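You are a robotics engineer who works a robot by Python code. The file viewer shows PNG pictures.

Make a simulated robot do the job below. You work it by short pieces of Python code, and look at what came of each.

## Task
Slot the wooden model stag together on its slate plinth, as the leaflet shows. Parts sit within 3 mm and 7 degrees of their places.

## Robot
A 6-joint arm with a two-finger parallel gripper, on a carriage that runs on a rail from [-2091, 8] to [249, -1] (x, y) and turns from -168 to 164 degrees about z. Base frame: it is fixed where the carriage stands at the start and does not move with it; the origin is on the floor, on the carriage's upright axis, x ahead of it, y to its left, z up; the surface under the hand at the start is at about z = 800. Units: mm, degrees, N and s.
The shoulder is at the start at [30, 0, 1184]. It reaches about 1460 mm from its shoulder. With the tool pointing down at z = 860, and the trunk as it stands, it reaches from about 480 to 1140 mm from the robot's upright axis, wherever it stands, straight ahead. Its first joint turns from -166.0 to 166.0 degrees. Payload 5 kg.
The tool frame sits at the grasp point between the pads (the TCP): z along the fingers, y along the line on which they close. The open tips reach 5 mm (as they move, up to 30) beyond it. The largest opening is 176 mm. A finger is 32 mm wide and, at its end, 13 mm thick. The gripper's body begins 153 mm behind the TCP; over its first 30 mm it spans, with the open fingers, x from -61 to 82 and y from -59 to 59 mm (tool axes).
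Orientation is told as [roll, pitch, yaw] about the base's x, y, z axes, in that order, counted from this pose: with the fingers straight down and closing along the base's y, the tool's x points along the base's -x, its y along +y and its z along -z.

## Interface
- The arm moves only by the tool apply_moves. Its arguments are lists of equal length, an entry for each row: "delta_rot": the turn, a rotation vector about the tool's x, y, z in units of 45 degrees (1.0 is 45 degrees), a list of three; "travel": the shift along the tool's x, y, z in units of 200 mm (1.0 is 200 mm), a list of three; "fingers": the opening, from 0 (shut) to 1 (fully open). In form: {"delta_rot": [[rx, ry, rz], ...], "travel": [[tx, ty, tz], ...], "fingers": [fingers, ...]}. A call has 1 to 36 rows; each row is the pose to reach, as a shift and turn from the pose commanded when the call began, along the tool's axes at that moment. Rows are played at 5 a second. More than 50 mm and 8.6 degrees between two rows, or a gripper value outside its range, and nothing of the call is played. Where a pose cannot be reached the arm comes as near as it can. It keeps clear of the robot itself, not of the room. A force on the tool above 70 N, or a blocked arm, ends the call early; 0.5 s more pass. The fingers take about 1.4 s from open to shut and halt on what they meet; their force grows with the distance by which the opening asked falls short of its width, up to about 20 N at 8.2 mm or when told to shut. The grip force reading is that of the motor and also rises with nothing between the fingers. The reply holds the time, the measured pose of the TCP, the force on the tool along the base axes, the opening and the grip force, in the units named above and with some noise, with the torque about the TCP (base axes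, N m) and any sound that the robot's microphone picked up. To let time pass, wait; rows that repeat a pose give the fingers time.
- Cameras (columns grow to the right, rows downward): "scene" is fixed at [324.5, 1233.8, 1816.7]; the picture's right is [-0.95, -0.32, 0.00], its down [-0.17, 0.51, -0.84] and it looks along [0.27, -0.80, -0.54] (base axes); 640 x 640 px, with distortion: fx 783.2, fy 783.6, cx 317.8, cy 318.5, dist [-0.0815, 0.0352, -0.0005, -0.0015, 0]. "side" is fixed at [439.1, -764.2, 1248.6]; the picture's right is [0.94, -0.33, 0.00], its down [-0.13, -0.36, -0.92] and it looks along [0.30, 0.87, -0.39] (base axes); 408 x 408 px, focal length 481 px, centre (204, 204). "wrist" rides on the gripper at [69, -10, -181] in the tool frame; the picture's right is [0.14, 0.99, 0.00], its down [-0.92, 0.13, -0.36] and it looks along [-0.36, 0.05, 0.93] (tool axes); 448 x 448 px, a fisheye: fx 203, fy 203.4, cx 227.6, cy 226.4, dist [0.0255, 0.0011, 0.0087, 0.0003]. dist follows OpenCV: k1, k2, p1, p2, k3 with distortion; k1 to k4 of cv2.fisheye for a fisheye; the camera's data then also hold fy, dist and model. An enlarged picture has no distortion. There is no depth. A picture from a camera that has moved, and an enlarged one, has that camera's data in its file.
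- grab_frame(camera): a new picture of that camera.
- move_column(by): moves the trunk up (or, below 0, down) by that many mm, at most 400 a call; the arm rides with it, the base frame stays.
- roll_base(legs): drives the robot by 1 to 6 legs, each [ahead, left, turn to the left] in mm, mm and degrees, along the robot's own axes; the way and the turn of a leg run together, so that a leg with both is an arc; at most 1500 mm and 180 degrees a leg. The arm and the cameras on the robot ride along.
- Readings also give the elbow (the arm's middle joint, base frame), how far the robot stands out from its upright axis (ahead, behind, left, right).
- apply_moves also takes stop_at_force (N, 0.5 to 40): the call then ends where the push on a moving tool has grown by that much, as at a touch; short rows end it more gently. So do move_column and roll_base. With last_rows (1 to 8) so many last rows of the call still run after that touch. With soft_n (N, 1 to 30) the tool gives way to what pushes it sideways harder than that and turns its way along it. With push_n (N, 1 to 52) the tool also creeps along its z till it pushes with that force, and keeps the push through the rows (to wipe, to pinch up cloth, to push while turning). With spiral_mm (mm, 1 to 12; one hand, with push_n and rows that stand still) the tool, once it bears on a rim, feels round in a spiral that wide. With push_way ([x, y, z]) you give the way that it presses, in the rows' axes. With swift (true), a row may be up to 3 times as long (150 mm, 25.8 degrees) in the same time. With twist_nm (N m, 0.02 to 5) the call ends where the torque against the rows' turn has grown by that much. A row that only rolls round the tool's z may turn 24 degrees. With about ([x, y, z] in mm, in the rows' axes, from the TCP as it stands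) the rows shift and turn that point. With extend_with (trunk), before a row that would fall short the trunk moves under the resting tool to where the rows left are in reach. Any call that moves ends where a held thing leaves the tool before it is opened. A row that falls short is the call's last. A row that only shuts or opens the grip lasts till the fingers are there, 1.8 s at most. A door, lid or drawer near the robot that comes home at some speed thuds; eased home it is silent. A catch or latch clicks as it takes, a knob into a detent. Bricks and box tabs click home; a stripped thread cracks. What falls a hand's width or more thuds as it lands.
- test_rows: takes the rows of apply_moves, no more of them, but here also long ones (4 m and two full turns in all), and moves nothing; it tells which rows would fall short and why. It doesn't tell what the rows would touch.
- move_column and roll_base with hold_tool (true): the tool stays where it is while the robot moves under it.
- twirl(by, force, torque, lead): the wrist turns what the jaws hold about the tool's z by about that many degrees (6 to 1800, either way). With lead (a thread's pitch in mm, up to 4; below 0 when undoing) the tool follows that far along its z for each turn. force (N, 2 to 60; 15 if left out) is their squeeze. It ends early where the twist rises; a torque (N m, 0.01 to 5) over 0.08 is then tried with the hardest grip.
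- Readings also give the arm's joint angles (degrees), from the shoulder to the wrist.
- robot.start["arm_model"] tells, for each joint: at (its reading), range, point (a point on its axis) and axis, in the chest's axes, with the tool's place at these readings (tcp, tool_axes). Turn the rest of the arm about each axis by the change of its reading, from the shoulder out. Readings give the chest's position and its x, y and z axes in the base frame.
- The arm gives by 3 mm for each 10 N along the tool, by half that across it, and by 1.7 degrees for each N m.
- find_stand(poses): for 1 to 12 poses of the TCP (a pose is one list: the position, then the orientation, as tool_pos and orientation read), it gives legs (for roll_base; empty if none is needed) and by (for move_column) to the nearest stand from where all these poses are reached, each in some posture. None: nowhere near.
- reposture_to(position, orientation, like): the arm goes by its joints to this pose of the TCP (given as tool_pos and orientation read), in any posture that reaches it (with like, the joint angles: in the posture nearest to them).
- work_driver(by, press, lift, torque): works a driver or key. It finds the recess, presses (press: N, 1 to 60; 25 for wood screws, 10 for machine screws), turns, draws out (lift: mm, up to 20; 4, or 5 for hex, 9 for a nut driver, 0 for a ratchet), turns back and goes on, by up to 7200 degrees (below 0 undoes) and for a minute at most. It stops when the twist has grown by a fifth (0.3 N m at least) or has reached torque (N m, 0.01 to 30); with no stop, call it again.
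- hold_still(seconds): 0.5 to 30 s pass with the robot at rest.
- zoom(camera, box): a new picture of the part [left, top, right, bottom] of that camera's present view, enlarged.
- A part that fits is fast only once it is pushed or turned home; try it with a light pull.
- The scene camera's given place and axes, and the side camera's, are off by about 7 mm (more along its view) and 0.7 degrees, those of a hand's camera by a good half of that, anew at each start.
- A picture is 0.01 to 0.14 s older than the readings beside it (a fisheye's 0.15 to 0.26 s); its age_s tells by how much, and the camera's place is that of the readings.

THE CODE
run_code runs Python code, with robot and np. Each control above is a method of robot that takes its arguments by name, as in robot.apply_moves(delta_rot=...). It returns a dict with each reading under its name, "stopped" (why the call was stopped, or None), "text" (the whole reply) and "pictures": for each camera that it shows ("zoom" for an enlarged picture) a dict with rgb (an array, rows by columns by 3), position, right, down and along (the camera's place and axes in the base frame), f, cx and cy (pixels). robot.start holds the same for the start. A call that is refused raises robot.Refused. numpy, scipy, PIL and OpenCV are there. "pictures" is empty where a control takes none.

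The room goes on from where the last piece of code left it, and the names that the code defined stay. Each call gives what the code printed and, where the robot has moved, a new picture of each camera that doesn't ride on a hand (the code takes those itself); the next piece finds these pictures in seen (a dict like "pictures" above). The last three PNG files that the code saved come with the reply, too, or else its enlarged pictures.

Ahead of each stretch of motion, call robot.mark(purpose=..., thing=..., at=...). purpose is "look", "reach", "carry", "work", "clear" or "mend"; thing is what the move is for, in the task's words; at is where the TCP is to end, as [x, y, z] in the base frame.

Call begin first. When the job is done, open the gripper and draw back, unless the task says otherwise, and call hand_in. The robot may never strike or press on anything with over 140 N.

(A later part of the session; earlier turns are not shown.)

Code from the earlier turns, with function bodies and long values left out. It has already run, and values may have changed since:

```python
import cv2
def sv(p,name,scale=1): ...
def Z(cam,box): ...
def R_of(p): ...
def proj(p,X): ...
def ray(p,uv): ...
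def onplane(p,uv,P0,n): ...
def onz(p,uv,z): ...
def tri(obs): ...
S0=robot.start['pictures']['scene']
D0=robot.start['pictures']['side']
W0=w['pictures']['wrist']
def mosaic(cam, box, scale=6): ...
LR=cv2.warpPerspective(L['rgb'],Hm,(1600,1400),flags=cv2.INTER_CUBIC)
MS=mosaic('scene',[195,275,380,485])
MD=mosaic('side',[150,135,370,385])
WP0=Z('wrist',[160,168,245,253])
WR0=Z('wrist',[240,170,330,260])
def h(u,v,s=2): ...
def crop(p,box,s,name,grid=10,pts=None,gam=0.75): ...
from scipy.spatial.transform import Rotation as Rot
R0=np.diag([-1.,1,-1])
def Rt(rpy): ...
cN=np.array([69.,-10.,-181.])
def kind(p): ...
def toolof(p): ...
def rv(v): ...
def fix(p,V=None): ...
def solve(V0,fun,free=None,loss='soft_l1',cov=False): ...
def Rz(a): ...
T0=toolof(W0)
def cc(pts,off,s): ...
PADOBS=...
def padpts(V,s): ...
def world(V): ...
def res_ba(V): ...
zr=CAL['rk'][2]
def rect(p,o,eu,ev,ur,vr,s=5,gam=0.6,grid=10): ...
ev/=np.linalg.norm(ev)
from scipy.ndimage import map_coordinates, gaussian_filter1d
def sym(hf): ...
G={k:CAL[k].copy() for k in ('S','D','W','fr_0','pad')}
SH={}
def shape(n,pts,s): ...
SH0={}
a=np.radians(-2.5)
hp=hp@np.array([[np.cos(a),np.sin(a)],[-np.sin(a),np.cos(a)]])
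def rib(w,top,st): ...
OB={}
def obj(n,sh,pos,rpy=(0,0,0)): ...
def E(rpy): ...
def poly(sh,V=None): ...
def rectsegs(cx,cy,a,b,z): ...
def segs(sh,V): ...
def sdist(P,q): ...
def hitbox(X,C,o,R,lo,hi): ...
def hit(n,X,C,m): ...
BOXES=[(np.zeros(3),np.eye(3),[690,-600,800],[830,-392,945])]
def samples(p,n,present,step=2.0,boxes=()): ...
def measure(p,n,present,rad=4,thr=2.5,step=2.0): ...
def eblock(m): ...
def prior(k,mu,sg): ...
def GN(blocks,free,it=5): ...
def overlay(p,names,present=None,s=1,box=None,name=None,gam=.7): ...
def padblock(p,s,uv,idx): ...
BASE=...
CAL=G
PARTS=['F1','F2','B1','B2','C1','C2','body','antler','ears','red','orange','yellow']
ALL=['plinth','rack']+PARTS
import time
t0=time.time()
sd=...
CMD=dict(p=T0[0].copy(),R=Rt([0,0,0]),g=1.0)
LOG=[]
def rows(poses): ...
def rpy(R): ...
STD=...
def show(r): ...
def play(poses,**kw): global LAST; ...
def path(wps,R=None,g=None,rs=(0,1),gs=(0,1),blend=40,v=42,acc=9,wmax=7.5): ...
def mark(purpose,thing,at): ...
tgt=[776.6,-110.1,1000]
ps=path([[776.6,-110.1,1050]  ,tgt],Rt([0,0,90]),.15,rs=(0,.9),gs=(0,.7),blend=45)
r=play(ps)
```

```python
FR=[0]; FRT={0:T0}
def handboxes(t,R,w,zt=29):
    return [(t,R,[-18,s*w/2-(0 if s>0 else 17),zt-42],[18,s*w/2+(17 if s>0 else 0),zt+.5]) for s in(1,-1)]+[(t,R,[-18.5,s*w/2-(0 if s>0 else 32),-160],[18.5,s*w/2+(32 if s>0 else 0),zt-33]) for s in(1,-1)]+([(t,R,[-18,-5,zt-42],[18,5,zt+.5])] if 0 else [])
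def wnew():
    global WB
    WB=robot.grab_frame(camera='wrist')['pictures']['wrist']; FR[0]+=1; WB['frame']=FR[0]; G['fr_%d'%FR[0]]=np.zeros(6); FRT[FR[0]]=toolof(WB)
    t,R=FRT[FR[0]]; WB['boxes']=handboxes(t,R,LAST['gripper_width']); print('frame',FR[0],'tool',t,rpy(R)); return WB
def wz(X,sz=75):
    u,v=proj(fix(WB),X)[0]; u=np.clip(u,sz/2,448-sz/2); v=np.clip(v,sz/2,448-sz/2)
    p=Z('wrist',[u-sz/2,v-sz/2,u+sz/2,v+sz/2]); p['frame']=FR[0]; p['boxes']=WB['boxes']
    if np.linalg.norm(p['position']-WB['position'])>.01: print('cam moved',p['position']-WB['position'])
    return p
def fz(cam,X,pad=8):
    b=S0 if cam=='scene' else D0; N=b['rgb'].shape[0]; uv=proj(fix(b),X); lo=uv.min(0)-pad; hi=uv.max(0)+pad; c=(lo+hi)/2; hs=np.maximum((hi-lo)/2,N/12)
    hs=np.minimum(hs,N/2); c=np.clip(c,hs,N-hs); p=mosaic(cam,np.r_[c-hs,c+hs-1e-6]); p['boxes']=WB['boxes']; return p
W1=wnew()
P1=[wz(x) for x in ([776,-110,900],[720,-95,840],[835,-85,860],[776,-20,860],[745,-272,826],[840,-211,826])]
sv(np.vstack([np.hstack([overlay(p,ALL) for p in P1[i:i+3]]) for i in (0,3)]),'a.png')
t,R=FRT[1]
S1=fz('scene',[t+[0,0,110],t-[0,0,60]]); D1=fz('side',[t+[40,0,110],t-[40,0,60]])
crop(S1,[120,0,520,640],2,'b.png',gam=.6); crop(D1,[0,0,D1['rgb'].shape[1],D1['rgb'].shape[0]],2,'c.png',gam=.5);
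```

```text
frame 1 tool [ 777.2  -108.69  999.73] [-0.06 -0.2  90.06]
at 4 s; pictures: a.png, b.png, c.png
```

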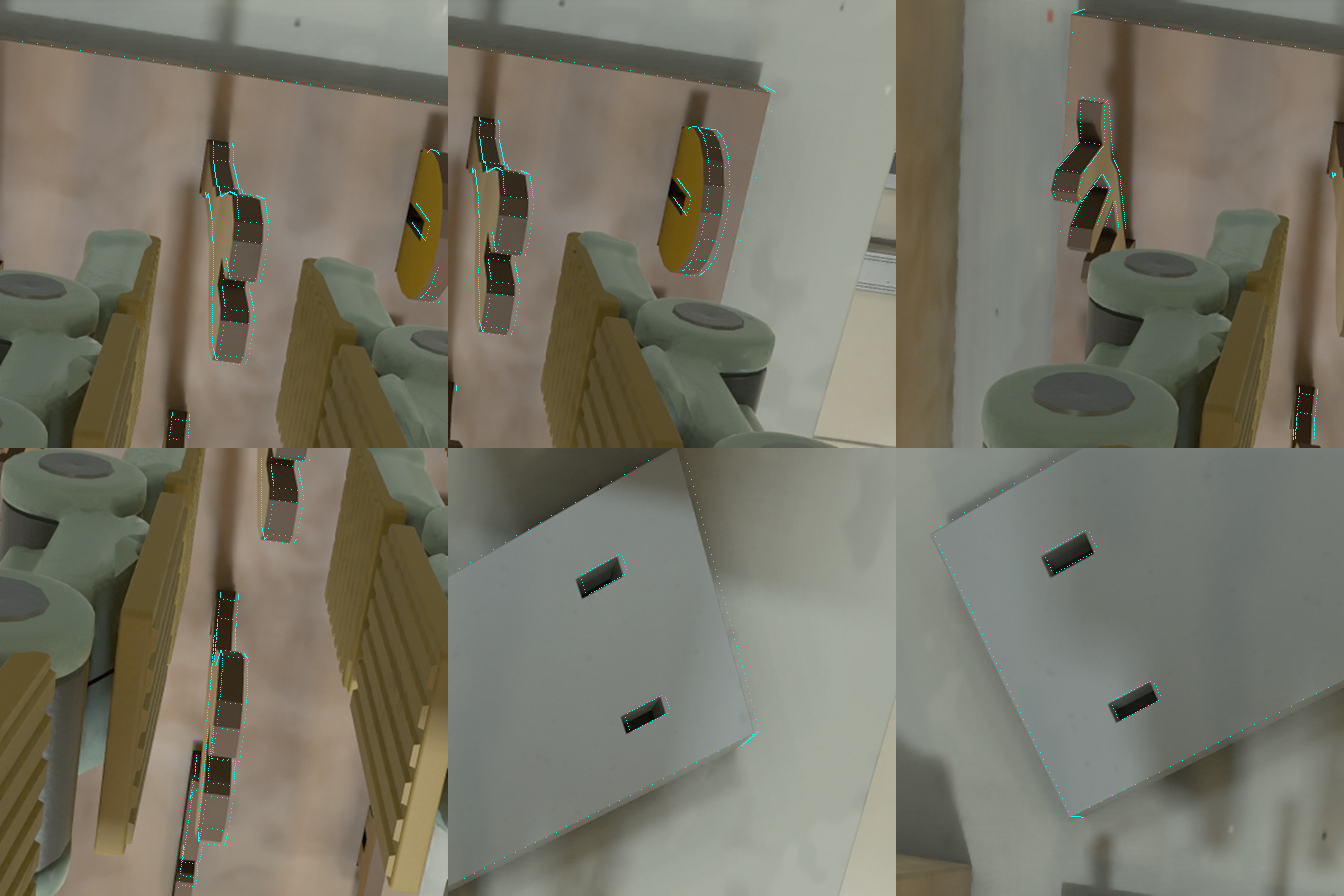

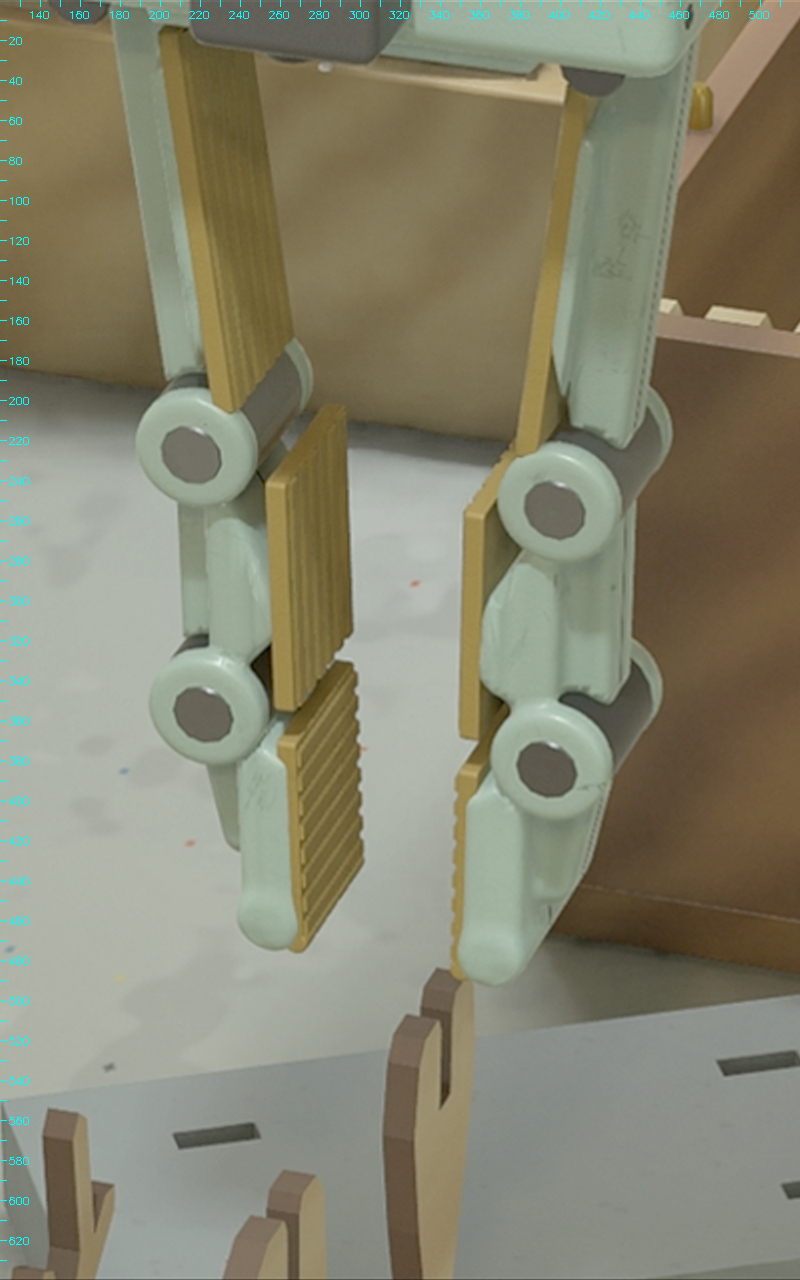

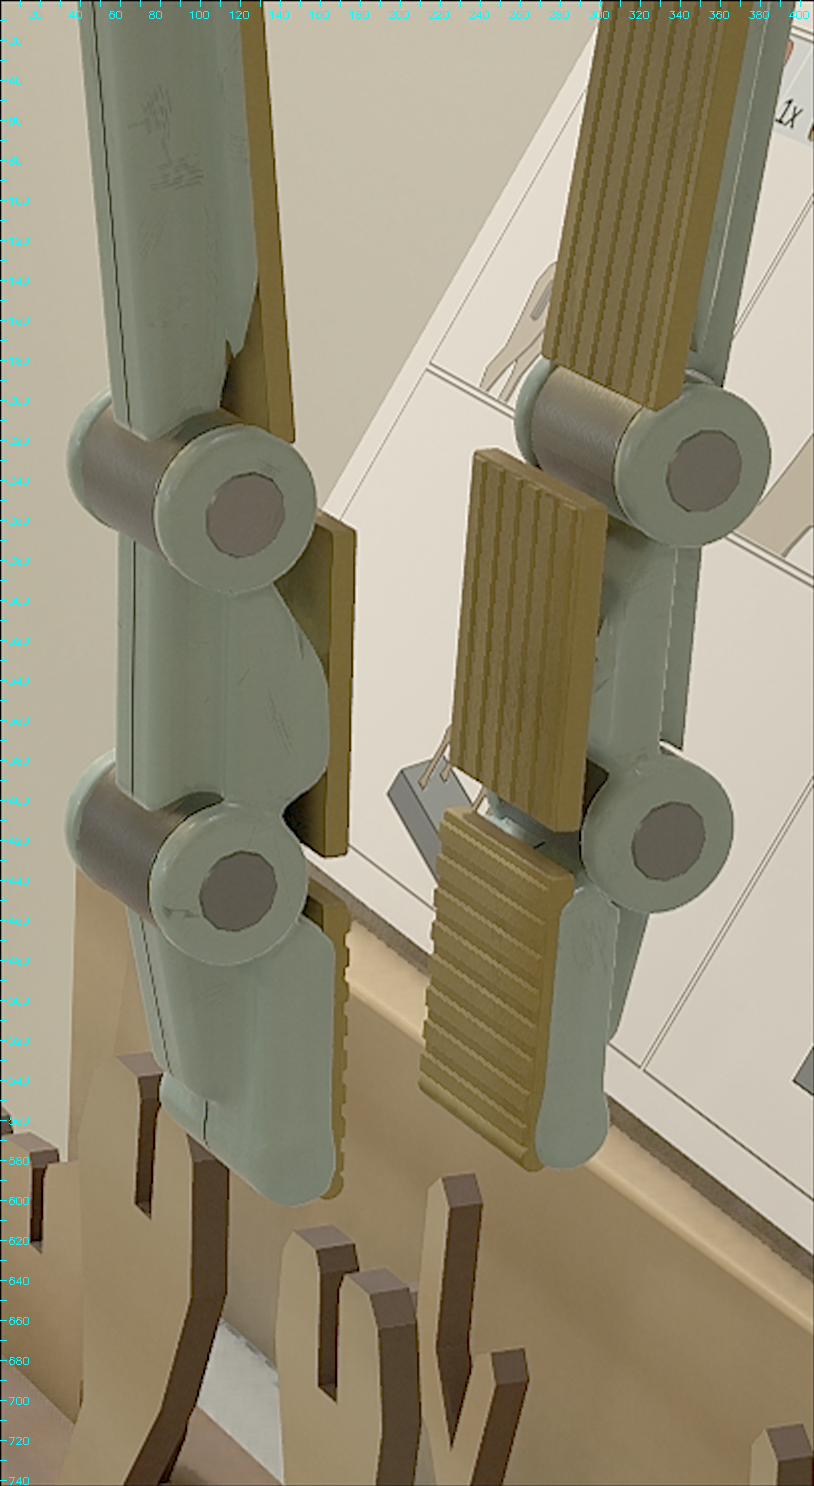

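```python
def tframe(k,V=None):
    V=G if V is None else V
    t,R=FRT[k]; e=V['fr_%d'%k]; cam=t+R@cN; Q=rv(e[3:]); return Q@(t-cam)+cam+e[:3],Q@R
G['cap1']=np.array([30.5,-15,32,-68.])
CAPO=[(D1,1,1,0,(119,445.5)),(D1,1,-1,0,(334,420.5)),(S1,-1,-1,0,(221.5,357)),(S1,-1,1,0,(393.5,384.5)),(D1,1,1,1,(122.5,257.5)),(D1,1,-1,1,(352,235.5)),(S1,-1,-1,1,(215.5,227)),(S1,-1,1,1,(397,254.5))]
def capf(V):
    t,R=tframe(1,V); c=V['cap1']
    return np.concatenate([(proj(fix(p,V),t+R@[sx*V['pad'][6],sy*c[2*j],c[2*j+1]])[0]-uv)/.4 for p,sx,sy,j,uv in CAPO])
BASE.append((['cap1','pad','fr_1','S','D'],capf,True))
def frprior(k,s=1): return prior('fr_%d'%k,np.zeros(6),np.array([.3,.3,.3,.05,.05,.05])*s)
BOXES[0]=(np.zeros(3),np.eye(3),[680,-600,800],[830,-388,952])
for p in (WR0,WP0): p['boxes']=handboxes(*T0,176,5)
ZP=[prior('o_'+n,G['o_'+n],[3,3,.5,2,2,1]) for n in PARTS]
for rad in (8,5,3,2.5):
    M0=[m for p in (MS,MD,WP0,WR0) for n in ALL for m in [measure(p,n,ALL,2.5)] if m]
    M1=[m for p in P1 for n in ALL for m in [measure(p,n,ALL,rad)] if m]
    if rad>4: GN([eblock(m) for m in M1]+[frprior(1,3)],['fr_1']); print(G['fr_1']); continue
    B=BASE+[frprior(1)]+[eblock(m) for m in M0+M1]+ZP+[prior('sh_'+k,SH0[k],.5) for k in SH0]
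    sd=GN(B,['o_'+n for n in ALL]+['S','D','W','fr_0','fr_1','cap1','pad','th']+['sh_'+k for k in SH0],5)
    print(rad,[np.median(np.abs(np.concatenate([eblock(m)[1](G) for m in M]))) for M in (M0,M1)])
for k in ['S','D','W','fr_0','fr_1','cap1','pad','th','sh_plinth','sh_rack']+['o_'+n for n in ALL]: print(k,G[k],sd[k])
print(capf(G)); t,R=tframe(1); print(t,rpy(R))
sv(np.hstack([rect(D1,t+R@[16,0,0],-R[:,1],-R[:,2],(-50,50),(-40,40),8,.5),rect(S1,t+R@[-16,0,0],-R[:,1],-R[:,2],(-50,50),(-40,40),8,.5)]),'a.png')
```

```text
[-0.25 -1.19  2.01  0.09  0.15 -0.05]
[-0.23 -1.21  2.06  0.09  0.16 -0.05]
3 [np.float64(0.180501592747682), np.float64(0.28159526733203)]
2.5 [np.float64(0.17909915910126728), np.float64(0.27853432112903004)]
S [ 3.4   9.72  5.79 -0.28  0.09  0.33] [1.09 0.37 1.11 0.01 0.04 0.02]
D [ 5.62 -5.63 -1.89  0.18 -0.2   0.06] [0.55 0.25 0.56 0.01 0.04 0.02]
W [-2.57  0.06  2.58 -0.08 -0.1  -0.31] [0.11 0.14 0.33 0.03 0.03 0.02]
fr_0 [ 0.06  0.36 -0.89 -0.06  0.04  0.02] [0.22 0.23 0.21 0.03 0.03 0.03]
fr_1 [-0.07 -0.47  1.08  0.05  0.14 -0.02] [0.22 0.23 0.21 0.03 0.03 0.03]
cap1 [ 30.96 -15.33  32.18 -65.07] [0.07 0.29 0.07 0.31]
pad [ 15.55  88.05   3.89 -37.44 -43.55 -87.16  17.2  105.21 -41.31  -2.44] [0.05 0.13 0.3  0.31 0.31 0.33 0.11 0.21 0.35 0.22]
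th [5.97] [0.01]
sh_plinth [94.29 47.59 55.72 23.87  8.32  3.24 24.7 ] [0.06 0.03 0.05 0.02 0.03 0.02 0.5 ]
sh_rack [ 87.5  211.04  17.2 ] [0.06 0.14 0.5 ]
o_plinth [ 805.47 -260.77  826.44   -0.01   -0.01   32.36] [0.25 0.26 0.17 0.01 0.01 0.04]
o_rack [776.71  72.84 818.63   0.     0.01   0.01] [0.28 0.27 0.16 0.01 0.01 0.04]
o_F1 [ 776.41 -109.49  818.12   -0.01   -1.52    0.03] [0.24 0.24 0.19 0.02 0.02 0.05]
o_F2 [776.33 168.86 818.15   0.01  -1.54   0.06] [0.33 0.31 0.19 0.03 0.02 0.07]
o_B1 [776.72 -18.53 818.26   2.65   0.1    0.03] [0.25 0.32 0.18 0.12 0.02 0.05]
o_B2 [776.63 259.89 818.29   2.71   0.09  -0.04] [0.38 0.4  0.18 0.12 0.02 0.06]
o_C1 [776.74  72.75 818.5   -0.02  -0.27   0.03] [0.29 0.28 0.21 0.08 0.15 0.06]
o_C2 [711.05 160.84 818.56  -0.05  -0.29   0.01] [0.32 0.31 0.21 0.1  0.16 0.06]
o_body [842.32 176.68 817.87  -0.05   0.04   0.01] [0.34 0.32 0.17 0.06 0.04 0.05]
o_antler [842.36 -57.89 818.78  -0.02   0.04   0.01] [0.25 0.25 0.18 0.02 0.02 0.04]
o_ears [710.98  61.77 818.62  -0.01   0.14   0.03] [0.28 0.28 0.23 0.07 0.11 0.06]
o_red [711.07 -30.32 818.18   0.05   0.02   0.02] [0.25 0.26 0.25 0.13 0.04 0.05]
o_orange [710.97 246.12 817.7    0.16   0.06  -0.01] [0.37 0.35 0.25 0.16 0.05 0.06]
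o_yellow [ 711.09 -104.48  818.31    0.11    0.06   -0.  ] [0.24 0.24 0.24 0.11 0.04 0.06]
[-0.92 -0.39 -0.12 -0.03  0.39  0.62 -0.22 -0.03 -0.45 -1.41 -0.59 -0.34
  0.38  1.35  0.58  1.08]
[ 776.72 -109.01 1000.88] [ 0.08 -0.24 90.05]
at 4 s; pictures: a.png
```

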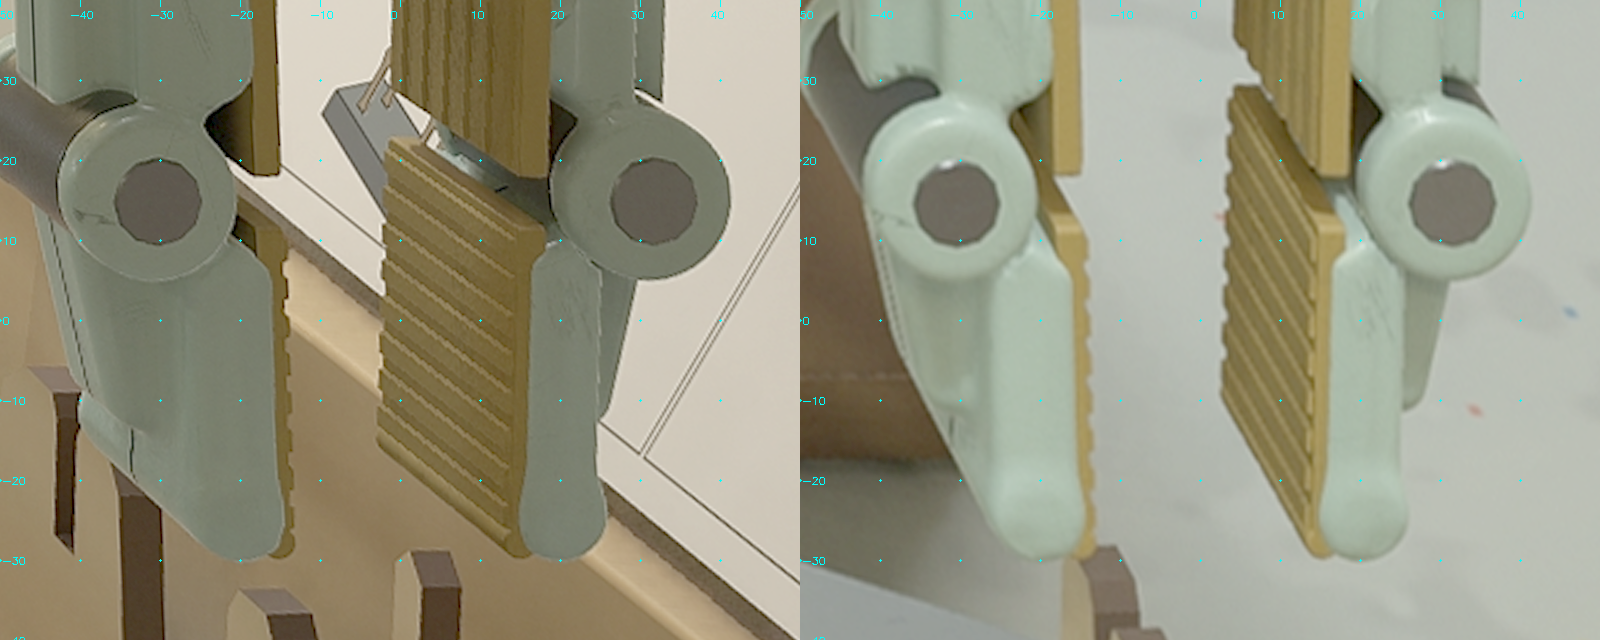

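```python
tgt=np.array([776.0,-110.5,949.5])
mark('reach','front leg',tgt)
ps=path([tgt]); ps+=[(tgt,CMD['R'],0.0)]
r=play(ps)
W2=wnew(); t,R=FRT[2]
P2=[wz(x) for x in ([776,-110,900],[720,-95,840],[835,-85,860],[745,-272,826],[840,-211,826])]
S2=fz('scene',[t+[0,0,50],t-[0,0,150]]); D2=fz('side',[t+[40,0,50],t-[40,0,150]])
sv(np.hstack([overlay(p,ALL) for p in P2[:3]]),'a.png'); overlay(D2,['F1'],ALL,s=1.5,name='b.png');
```

```text
t 5.7 pos [776.2, -109.5, 950.0] cmd [ 776.  -110.5  949.5] ori [-0.2, -0.4, 90.0] F [0.7, -0.6, -0.6] M [0.01, 0.01, 0.0] w 5.9 gf 19.3 stop None {"joints allow a turn about the tool's z of": [270.0, -70.0]}
frame 2 tool [ 774.67 -110.06  949.69] [ 0.04 -0.23 90.  ]
at 6 s; pictures: scene, side, a.png, b.png
```

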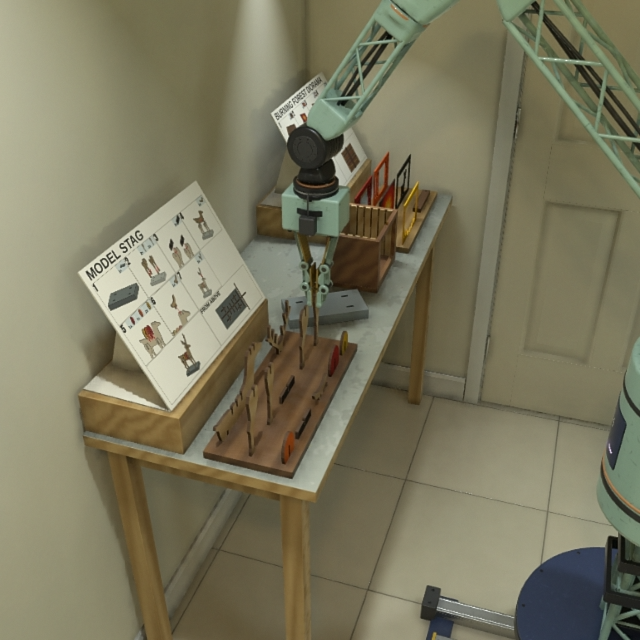

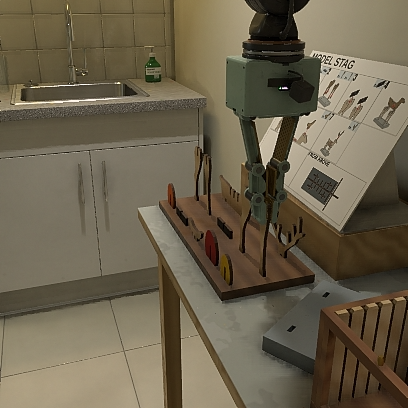

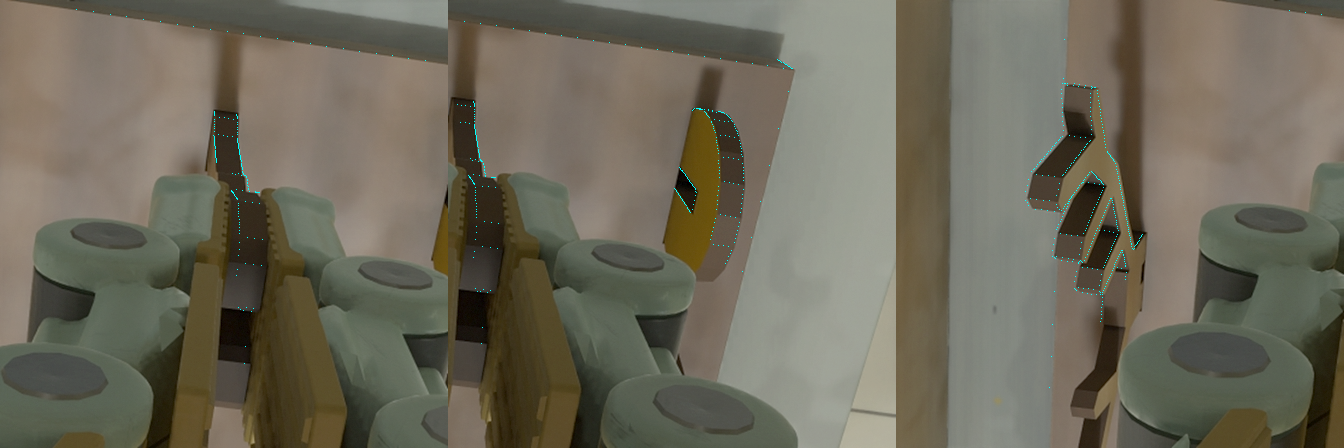

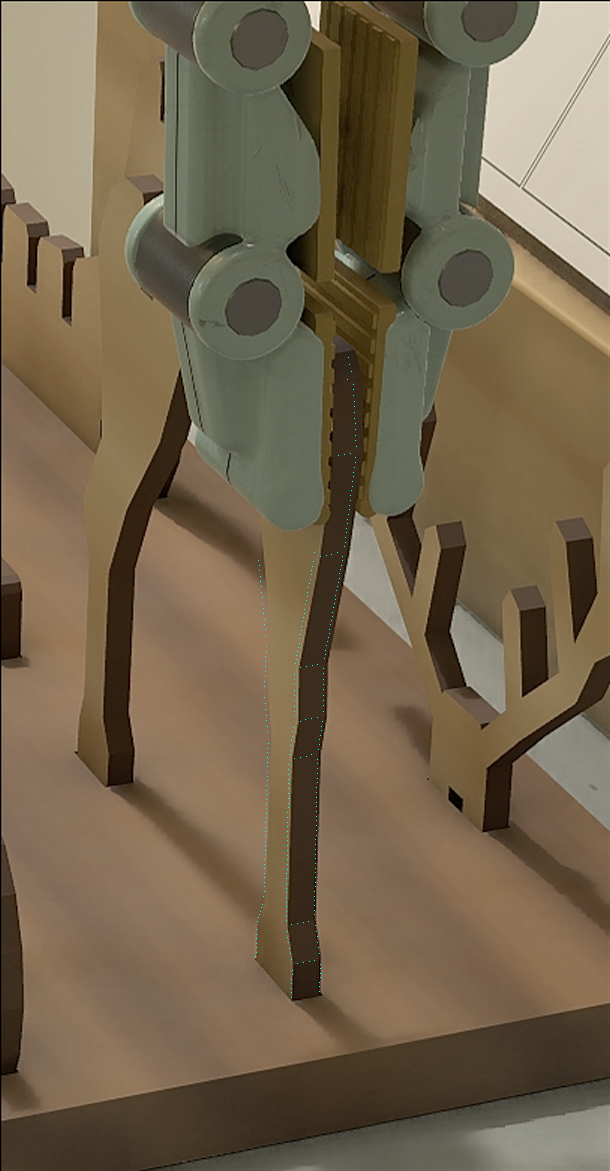

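```python
def frprior(k,s=1):
    def f(V):
        t,R=tframe(k,V); return np.r_[(t-FRT[k][0])/.55,V['fr_%d'%k][3:]/.1]/s
    return (['fr_%d'%k],f,False)
def fitframe(PW,static,rads=(9,5,3,2.5)):
    k=PW[0]['frame']
    for rad in rads:
        M=[m for p in PW for n in static for m in [measure(p,n,ALL,rad)] if m]
        sd=GN([eblock(m) for m in M]+[frprior(k)],['fr_%d'%k])
    t,R=tframe(k); print('tool fit',t,rpy(R),'sd',sd['fr_%d'%k],'n',sum(len(m['idx']) for m in M),'res %.2f'%np.median(np.abs(np.concatenate([eblock(m)[1](G) for m in M]))))
    return M
def fitobj(PP,names,rads=(9,5,3,2.5),sg=(2,2,2,1.5,1.5,1.5),shp=False):
    pr=[prior('o_'+n,G['o_'+n],sg) for n in names]
    for rad in rads:
        M=[m for p in PP for n in names for m in [measure(p,n,ALL,rad)] if m]
        ks=['sh_'+OB[n] for n in names] if shp and rad<4 else []
        sd=GN([eblock(m) for m in M]+pr+[prior(k,SH0[k[3:]],shp) for k in ks],['o_'+n for n in names]+list(dict.fromkeys(ks)))
    for n in names: print(n,G['o_'+n],'sd',sd['o_'+n],[(kind(m['p']),len(m['idx']),round(float(np.median(np.abs(eblock(m)[1](G)))),2)) for m in M if m['n']==n])
    return M
def opose(n): o=G['o_'+n]; return o[:3].copy(),E(o[3:])
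def setpose(n,p,R): G['o_'+n]=np.r_[p,Rot.from_matrix(R).as_euler('xyz',degrees=True)]
def opt(n,q): p,R=opose(n); return p+np.array(q,float)@R.T
HELD={}
def inhand(n,k=None):
    t,R=tframe(k or FR[0]); p,Q=opose(n); HELD.update(n=n,p=R.T@(p-t),R=R.T@Q)
    print('in hand',HELD['p'],Rot.from_matrix(Rt([0,0,90])@HELD['R']).as_euler('xyz',degrees=True))
def follow(k=None):
    t,R=tframe(k or FR[0]); setpose(HELD['n'],t+R@HELD['p'],R@HELD['R'])
RACKED=list(PARTS); RACKED.remove('F1')
G0={k:v.copy() for k,v in G.items()}
M2=fitframe(P2,['plinth','rack']+RACKED); fitobj([S2,D2,P2[0]],['F1']); inhand('F1')
```

```text
tool fit [ 774.91 -110.34  950.3 ] [-0.11 -0.25 89.98] sd [0.09 0.08 0.03 0.02 0.02 0.01] n 561 res 0.28
F1 [ 776.47 -109.53  818.17   -0.04   -0.83   -0.01] sd [0.02 0.04 0.04 0.03 0.02 0.08] [('S', 146, 0.16), ('D', 131, 0.12), ('W', 78, 0.25)]
in hand [ -0.25  -1.3  132.13] [-0.29 -0.71  0.01]
at 6 s; pictures: none, as the robot has not moved
```

```python
def hole(i,j): s=G['sh_plinth']; return opt('plinth',[i*s[2],j*s[3],0])
PY=G['o_plinth'][5]; U=Rz(PY)[:,0]; Vv=Rz(PY)[:,1]
H=hole(-1,1); print(H)
tgt=np.r_[H[:2],983.]
mark('carry','front leg',np.r_[H[:2],953])
r=play(path([CMD['p']+[0.5,0,62],np.r_[H[:2],1012],tgt],Rt([0,0,PY]),rs=(.15,.92),blend=[35,22]))
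W3=wnew(); t,R=FRT[3]
P3=[wz(x) for x in (H+[0,0,30],hole(-1,-1)-U*15,hole(1,1)+Vv*30,[711,-104,830])]
S3=fz('scene',[t+[0,0,10],H-[0,0,20]]); D3=fz('side',[t+[40,0,10],H-[40,0,20]])
M3=fitframe(P3,['plinth','rack']+RACKED); follow(); fitobj([S3,D3,P3[0]],['F1']); inhand('F1')
overlay(P3[0],['plinth','F1'],s=2,name='a.png'); overlay(D3,['F1','plinth'],ALL,s=1.5,name='b.png'); overlay(S3,['F1','plinth'],ALL,s=1.9,name='c.png');
```

```text
[ 745.63 -270.43  826.43]
t 8.7 pos [745.5, -269.4, 983.7] cmd [ 745.63 -270.43  983.  ] ori [-0.1, 0.1, 32.5] F [0.0, 0.5, -0.7] M [0.0, 0.02, -0.01] w 5.9 gf 19.0 stop None {"joints allow a turn about the tool's z of": [220.0, -120.0]}
frame 3 tool [ 744.84 -269.6   983.03] [-0.09  0.05 32.5 ]
tool fit [ 744.62 -269.27  984.49] [-0.14  0.05 32.47] sd [0.22 0.2  0.12 0.03 0.04 0.01] n 370 res 0.25
F1 [ 745.84 -270.35  851.49   -0.23   -0.71  -57.52] sd [0.02 0.03 0.05 0.03 0.02 0.1 ] [('S', 122, 0.5), ('D', 159, 0.38), ('W', 77, 1.63)]
in hand [ -0.57  -1.25 133.  ] [-0.18 -0.58  0.01]
at 9 s; pictures: scene, side, a.png, b.png, c.png
```

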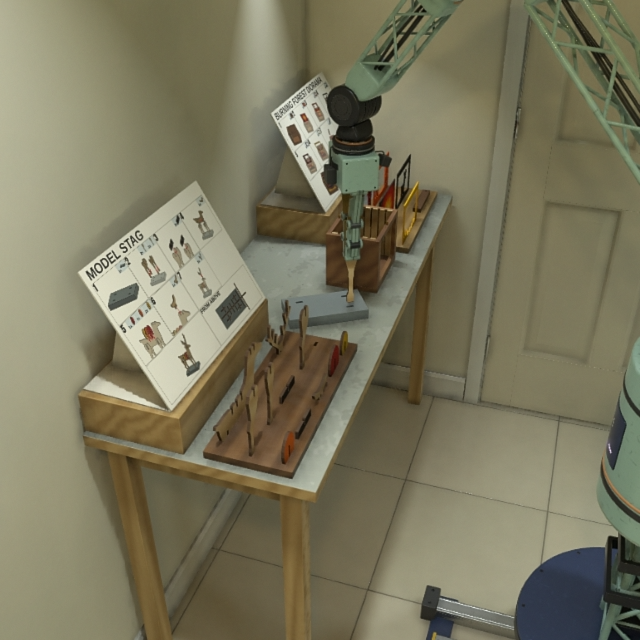

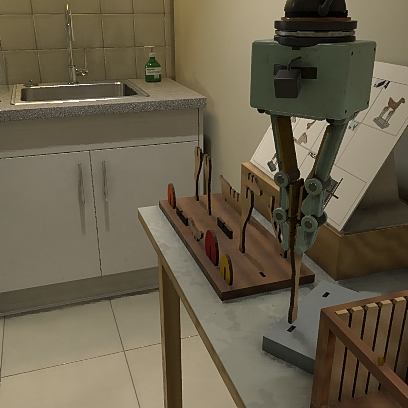

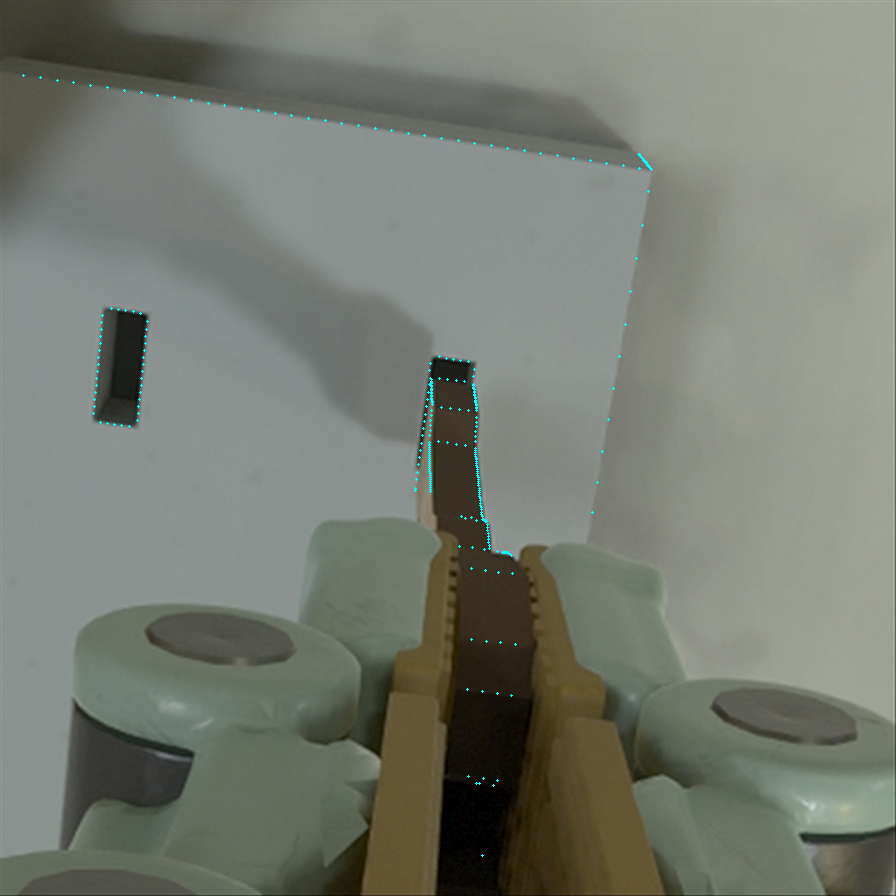

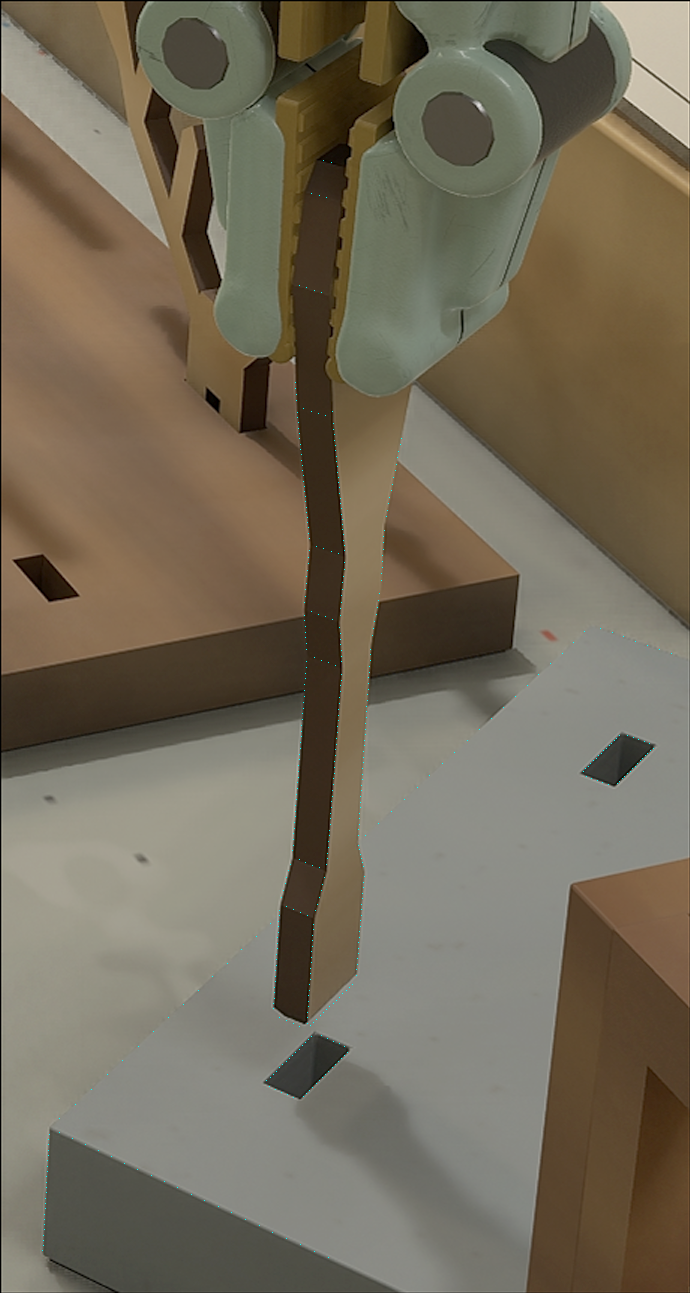

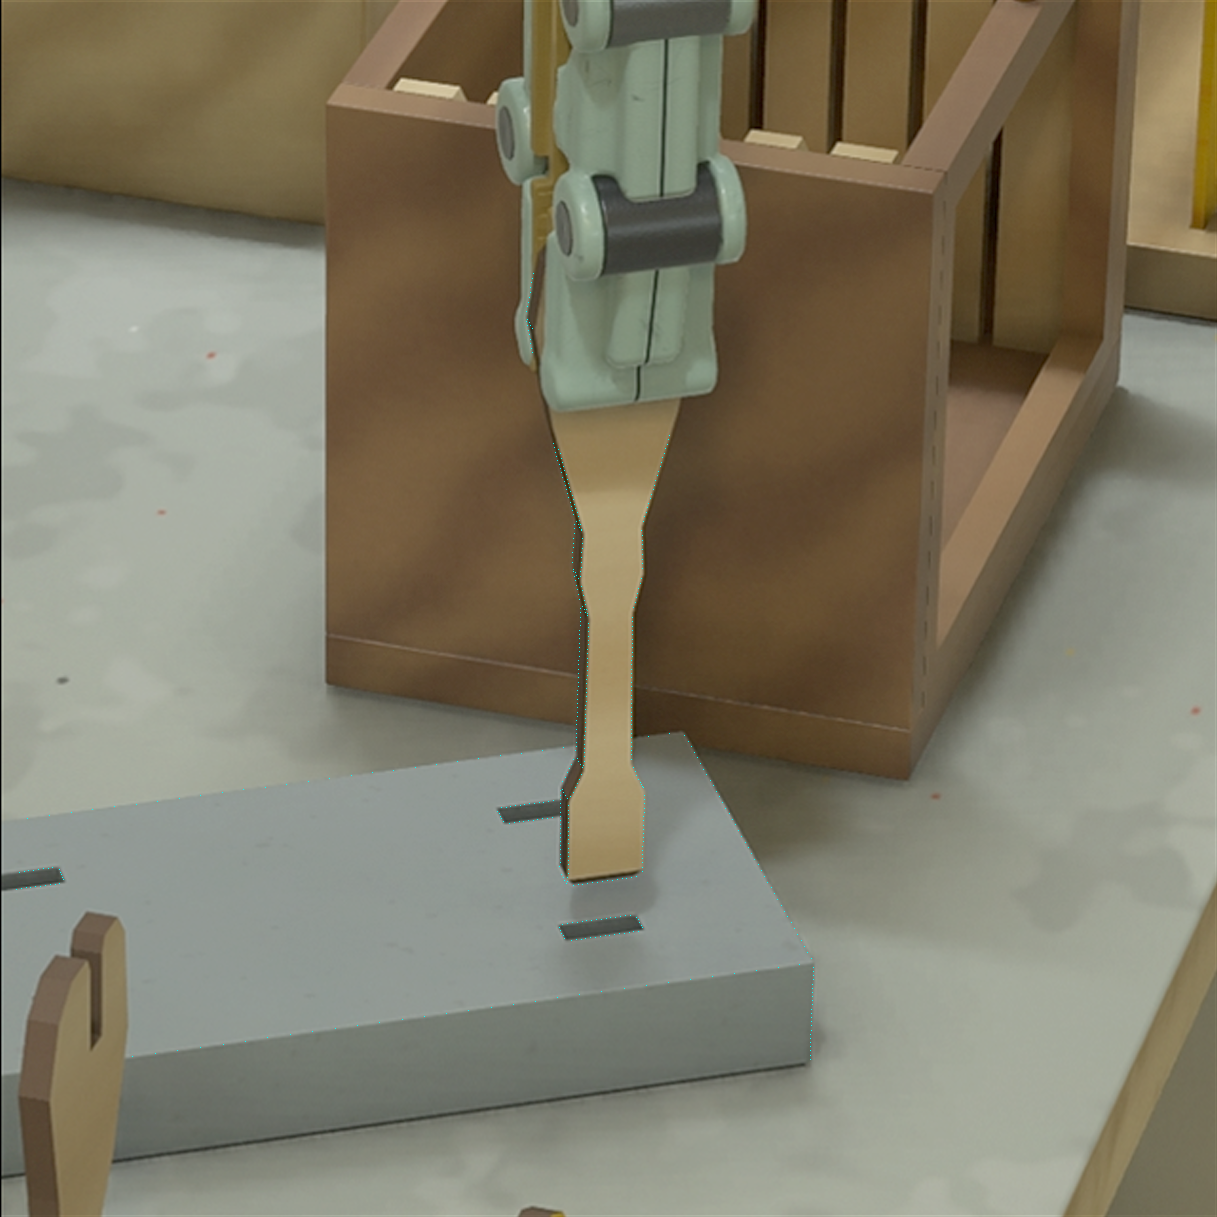

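```python
KEEP=[]; SNAP=[]; FRS=[1]
def keep(M,static=('plinth','rack')):
    for m in M:
        m=dict(m); n=m['n']
        if n not in static and n not in RACKED:
            nn='%s@%d'%(n,FR[0])
            if nn not in OB: OB[nn]=OB[n]; G['o_'+nn]=G['o_'+n].copy(); SNAP.append(nn)
            m['n']=nn
        KEEP.append(m)
    if FR[0] not in FRS: FRS.append(FR[0])
def unrack(n,pose=None):
    nn=n+'@r'; OB[nn]=OB[n]; G['o_'+nn]=(G['o_'+n] if pose is None else pose).copy(); SNAP.append(nn)
    for m in KEEP:
        if m['n']==n: m['n']=nn
    if n in RACKED: RACKED.remove(n)
KEEP+=M0+M1+M2; FRS.append(2); unrack('F1',G0['o_F1'])
BASE=[b for b in BASE if b[0]!=['fr_0']]+[frprior(0)]
Mx=[m for p in (S3,D3,P3[0]) for n in ['F1'] for m in [measure(p,n,ALL,3)] if m]+[m for p in (S3,D3) for n in ['plinth'] for m in [measure(p,n,ALL,3)] if m]
keep(M3+Mx)
def calib():
    names=['plinth','rack']+RACKED+SNAP
    B=BASE+[frprior(k) for k in FRS]+[eblock(m) for m in KEEP]+[prior('o_'+n,G['o_'+n],[5,5,5,2,2,1]) for n in names]+[prior('sh_'+k,SH0[k],.5) for k in SH0]
    sd=GN(B,['o_'+n for n in names]+['S','D','W','fr_0','cap1','pad','th']+['fr_%d'%k for k in FRS]+['sh_'+k for k in SH0],6)
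    for k in ['S','D','W','pad','sh_plinth','o_plinth','o_rack']: print(k,G[k],sd[k])
    print([ (k,np.round(tframe(k)[0]-FRT[k][0],1).tolist()) for k in [0]+FRS])
calib(); G['o_F1']=G['o_F1@3'].copy()
print([(kind(m['p']),m['n'],round(float(np.median(np.abs(eblock(m)[1](G)))),2)) for m in KEEP[-12:]])
def toP(X): p,R=opose('plinth'); return (np.array(X)-p)@R
print(G['o_F1'],'foot',toP(opt('F1',[0,0,-12])),'hole',toP(hole(-1,1)))
p,R=opose('F1')
sv(np.hstack([rect(D3,p+3*R[:,0],R[:,1],R[:,2],(-15,15),(-20,12),18,grid=5),rect(D3,p-8*R[:,1],R[:,0],R[:,2],(-15,15),(-20,12),18,grid=5),rect(S3,p-3*R[:,0],R[:,1],R[:,2],(-15,15),(-20,12),18,grid=5)]),'a.png'); print(G['sh_front'][:3])
```

```text
S [ 3.12 10.38  6.59 -0.29  0.1   0.33] [1.32 0.65 1.17 0.01 0.04 0.03]
D [ 5.43 -4.86 -1.42  0.17 -0.18  0.07] [0.66 0.61 0.6  0.01 0.05 0.02]
W [-2.5  -0.08  3.1  -0.06 -0.12 -0.31] [0.13 0.26 0.58 0.04 0.03 0.03]
pad [ 15.56  88.04   4.42 -36.89 -43.   -86.62  17.17 105.23 -40.73  -2.42] [0.05 0.13 0.59 0.61 0.61 0.62 0.11 0.21 0.63 0.22]
sh_plinth [94.3  47.6  55.73 23.88  8.32  3.25 24.71] [0.06 0.03 0.04 0.02 0.02 0.01 0.5 ]
o_plinth [ 805.55 -260.71  825.46   -0.01   -0.01   32.34] [0.29 0.29 0.64 0.01 0.01 0.05]
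o_rack [776.86  72.85 817.64   0.     0.01   0.  ] [0.34 0.32 0.64 0.01 0.01 0.05]
[(0, [0.1, 0.4, -1.4]), (1, [-0.4, -0.2, 0.7]), (2, [0.3, -0.2, 0.2]), (3, [-0.1, -0.0, 0.7])]
[('W', 'plinth', 0.32), ('W', 'plinth', 0.45), ('W', 'plinth', 0.3), ('W', 'rack', 0.57), ('W', 'ears', 0.22), ('W', 'red', 0.24), ('W', 'yellow', 0.17), ('S', 'F1@3', 0.28), ('D', 'F1@3', 0.17), ('W', 'F1@3', 0.32), ('S', 'plinth', 0.48), ('D', 'plinth', 0.29)]
[ 745.96 -270.18  850.43   -0.13   -0.64  -57.5 ] foot [-55.44  23.74  12.98] hole [-55.73  23.88  -0.  ]
[[  7.86 -11.32]
 [  8.04   8.51]
 [  5.    15.48]]
at 9 s; pictures: a.png
```

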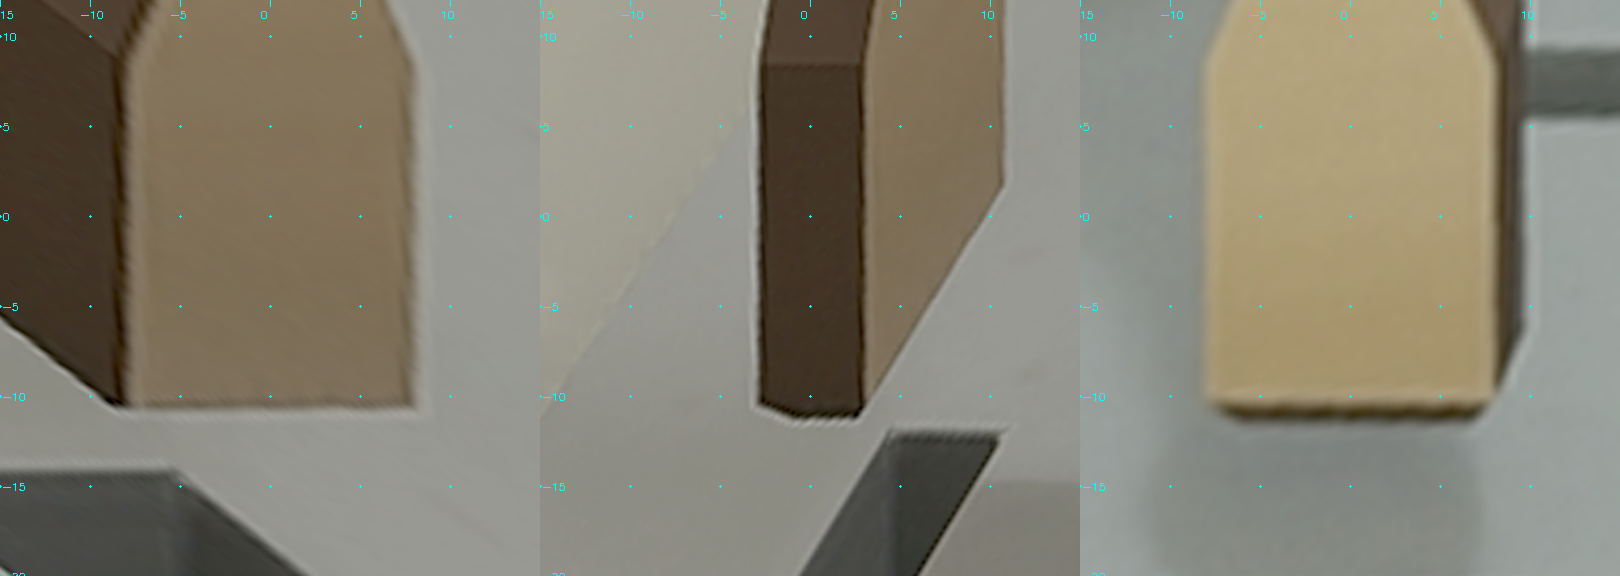

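```python
RLEG=Rz(PY-90)
def aim(n,q,X,Rd,gain=1):
    # command that takes point q of part n to X with attitude Rd
    p,R=opose(n); Q=rv(Rot.from_matrix(Rd@R.T).as_rotvec(degrees=True)*gain); f=opt(n,q); t=tframe(FR[0])[0]
    return CMD['p']+(np.array(X)+Q@(t-f)-t),Q@CMD['R']
def look(n,wpts,span,static=None,held=True,others=()):
    global PW,PS,PD
    wnew(); PW=[wz(x) for x in wpts]
    PS=fz('scene',span); PD=fz('side',span)
    M=fitframe(PW,static or ['plinth','rack']+RACKED)
    if held: follow()
    M+=fitobj([PS,PD]+PW,[n]+list(others))
    if held: inhand(n)
    return M
def legspan(H): return [H+[-30,0,170],H+[30,0,170],H+[-30,0,-15],H+[30,0,-15]]
inhand('F1'); H=hole(-1,1)
p,R=aim('F1',[0,0,-12],H+[0,0,2.5],RLEG); print(p,rpy(R))
play(path([p],R,v=8,acc=4))
M=look('F1',[H+[0,0,30],hole(-1,-1)-U*15,hole(1,1)+Vv*30,[711,-104,830]],legspan(H))
print('foot',toP(opt('F1',[0,0,-12]))-toP(H))
```

```text
in hand [ -0.65  -1.14 133.32] [-0.16 -0.66  0.03]
[ 745.92 -272.02  972.52] [ 0.64 -0.13 32.22]
t 9.8 pos [746.6, -270.1, 973.5] cmd [ 745.92 -272.02  972.52] ori [0.2, -0.1, 32.5] F [-0.3, -1.0, 0.1] M [-0.02, -0.02, -0.01] w 5.9 gf 19.0 stop None {"joints allow a turn about the tool's z of": [220.0, -120.0]}
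frame 4 tool [ 745.89 -271.95  973.25] [ 0.28 -0.08 32.47]
tool fit [ 745.29 -271.28  972.39] [ 0.38 -0.11 32.45] sd [0.22 0.19 0.12 0.03 0.04 0.01] n 354 res 0.23
F1 [ 745.97 -270.95  840.39    0.06   -0.1   -57.35] sd [0.02 0.02 0.05 0.02 0.02 0.09] [('S', 122, 0.31), ('D', 155, 0.3), ('W', 89, 0.35), ('W', 88, 0.59), ('W', 4, 1.41)]
in hand [ -0.5   -0.96 131.99] [-0.05 -0.47  0.19]
foot [-0.07 -0.68  2.94]
at 10 s; pictures: scene, side, 124_zoom.png, 125_zoom.png, 126_zoom.png
```

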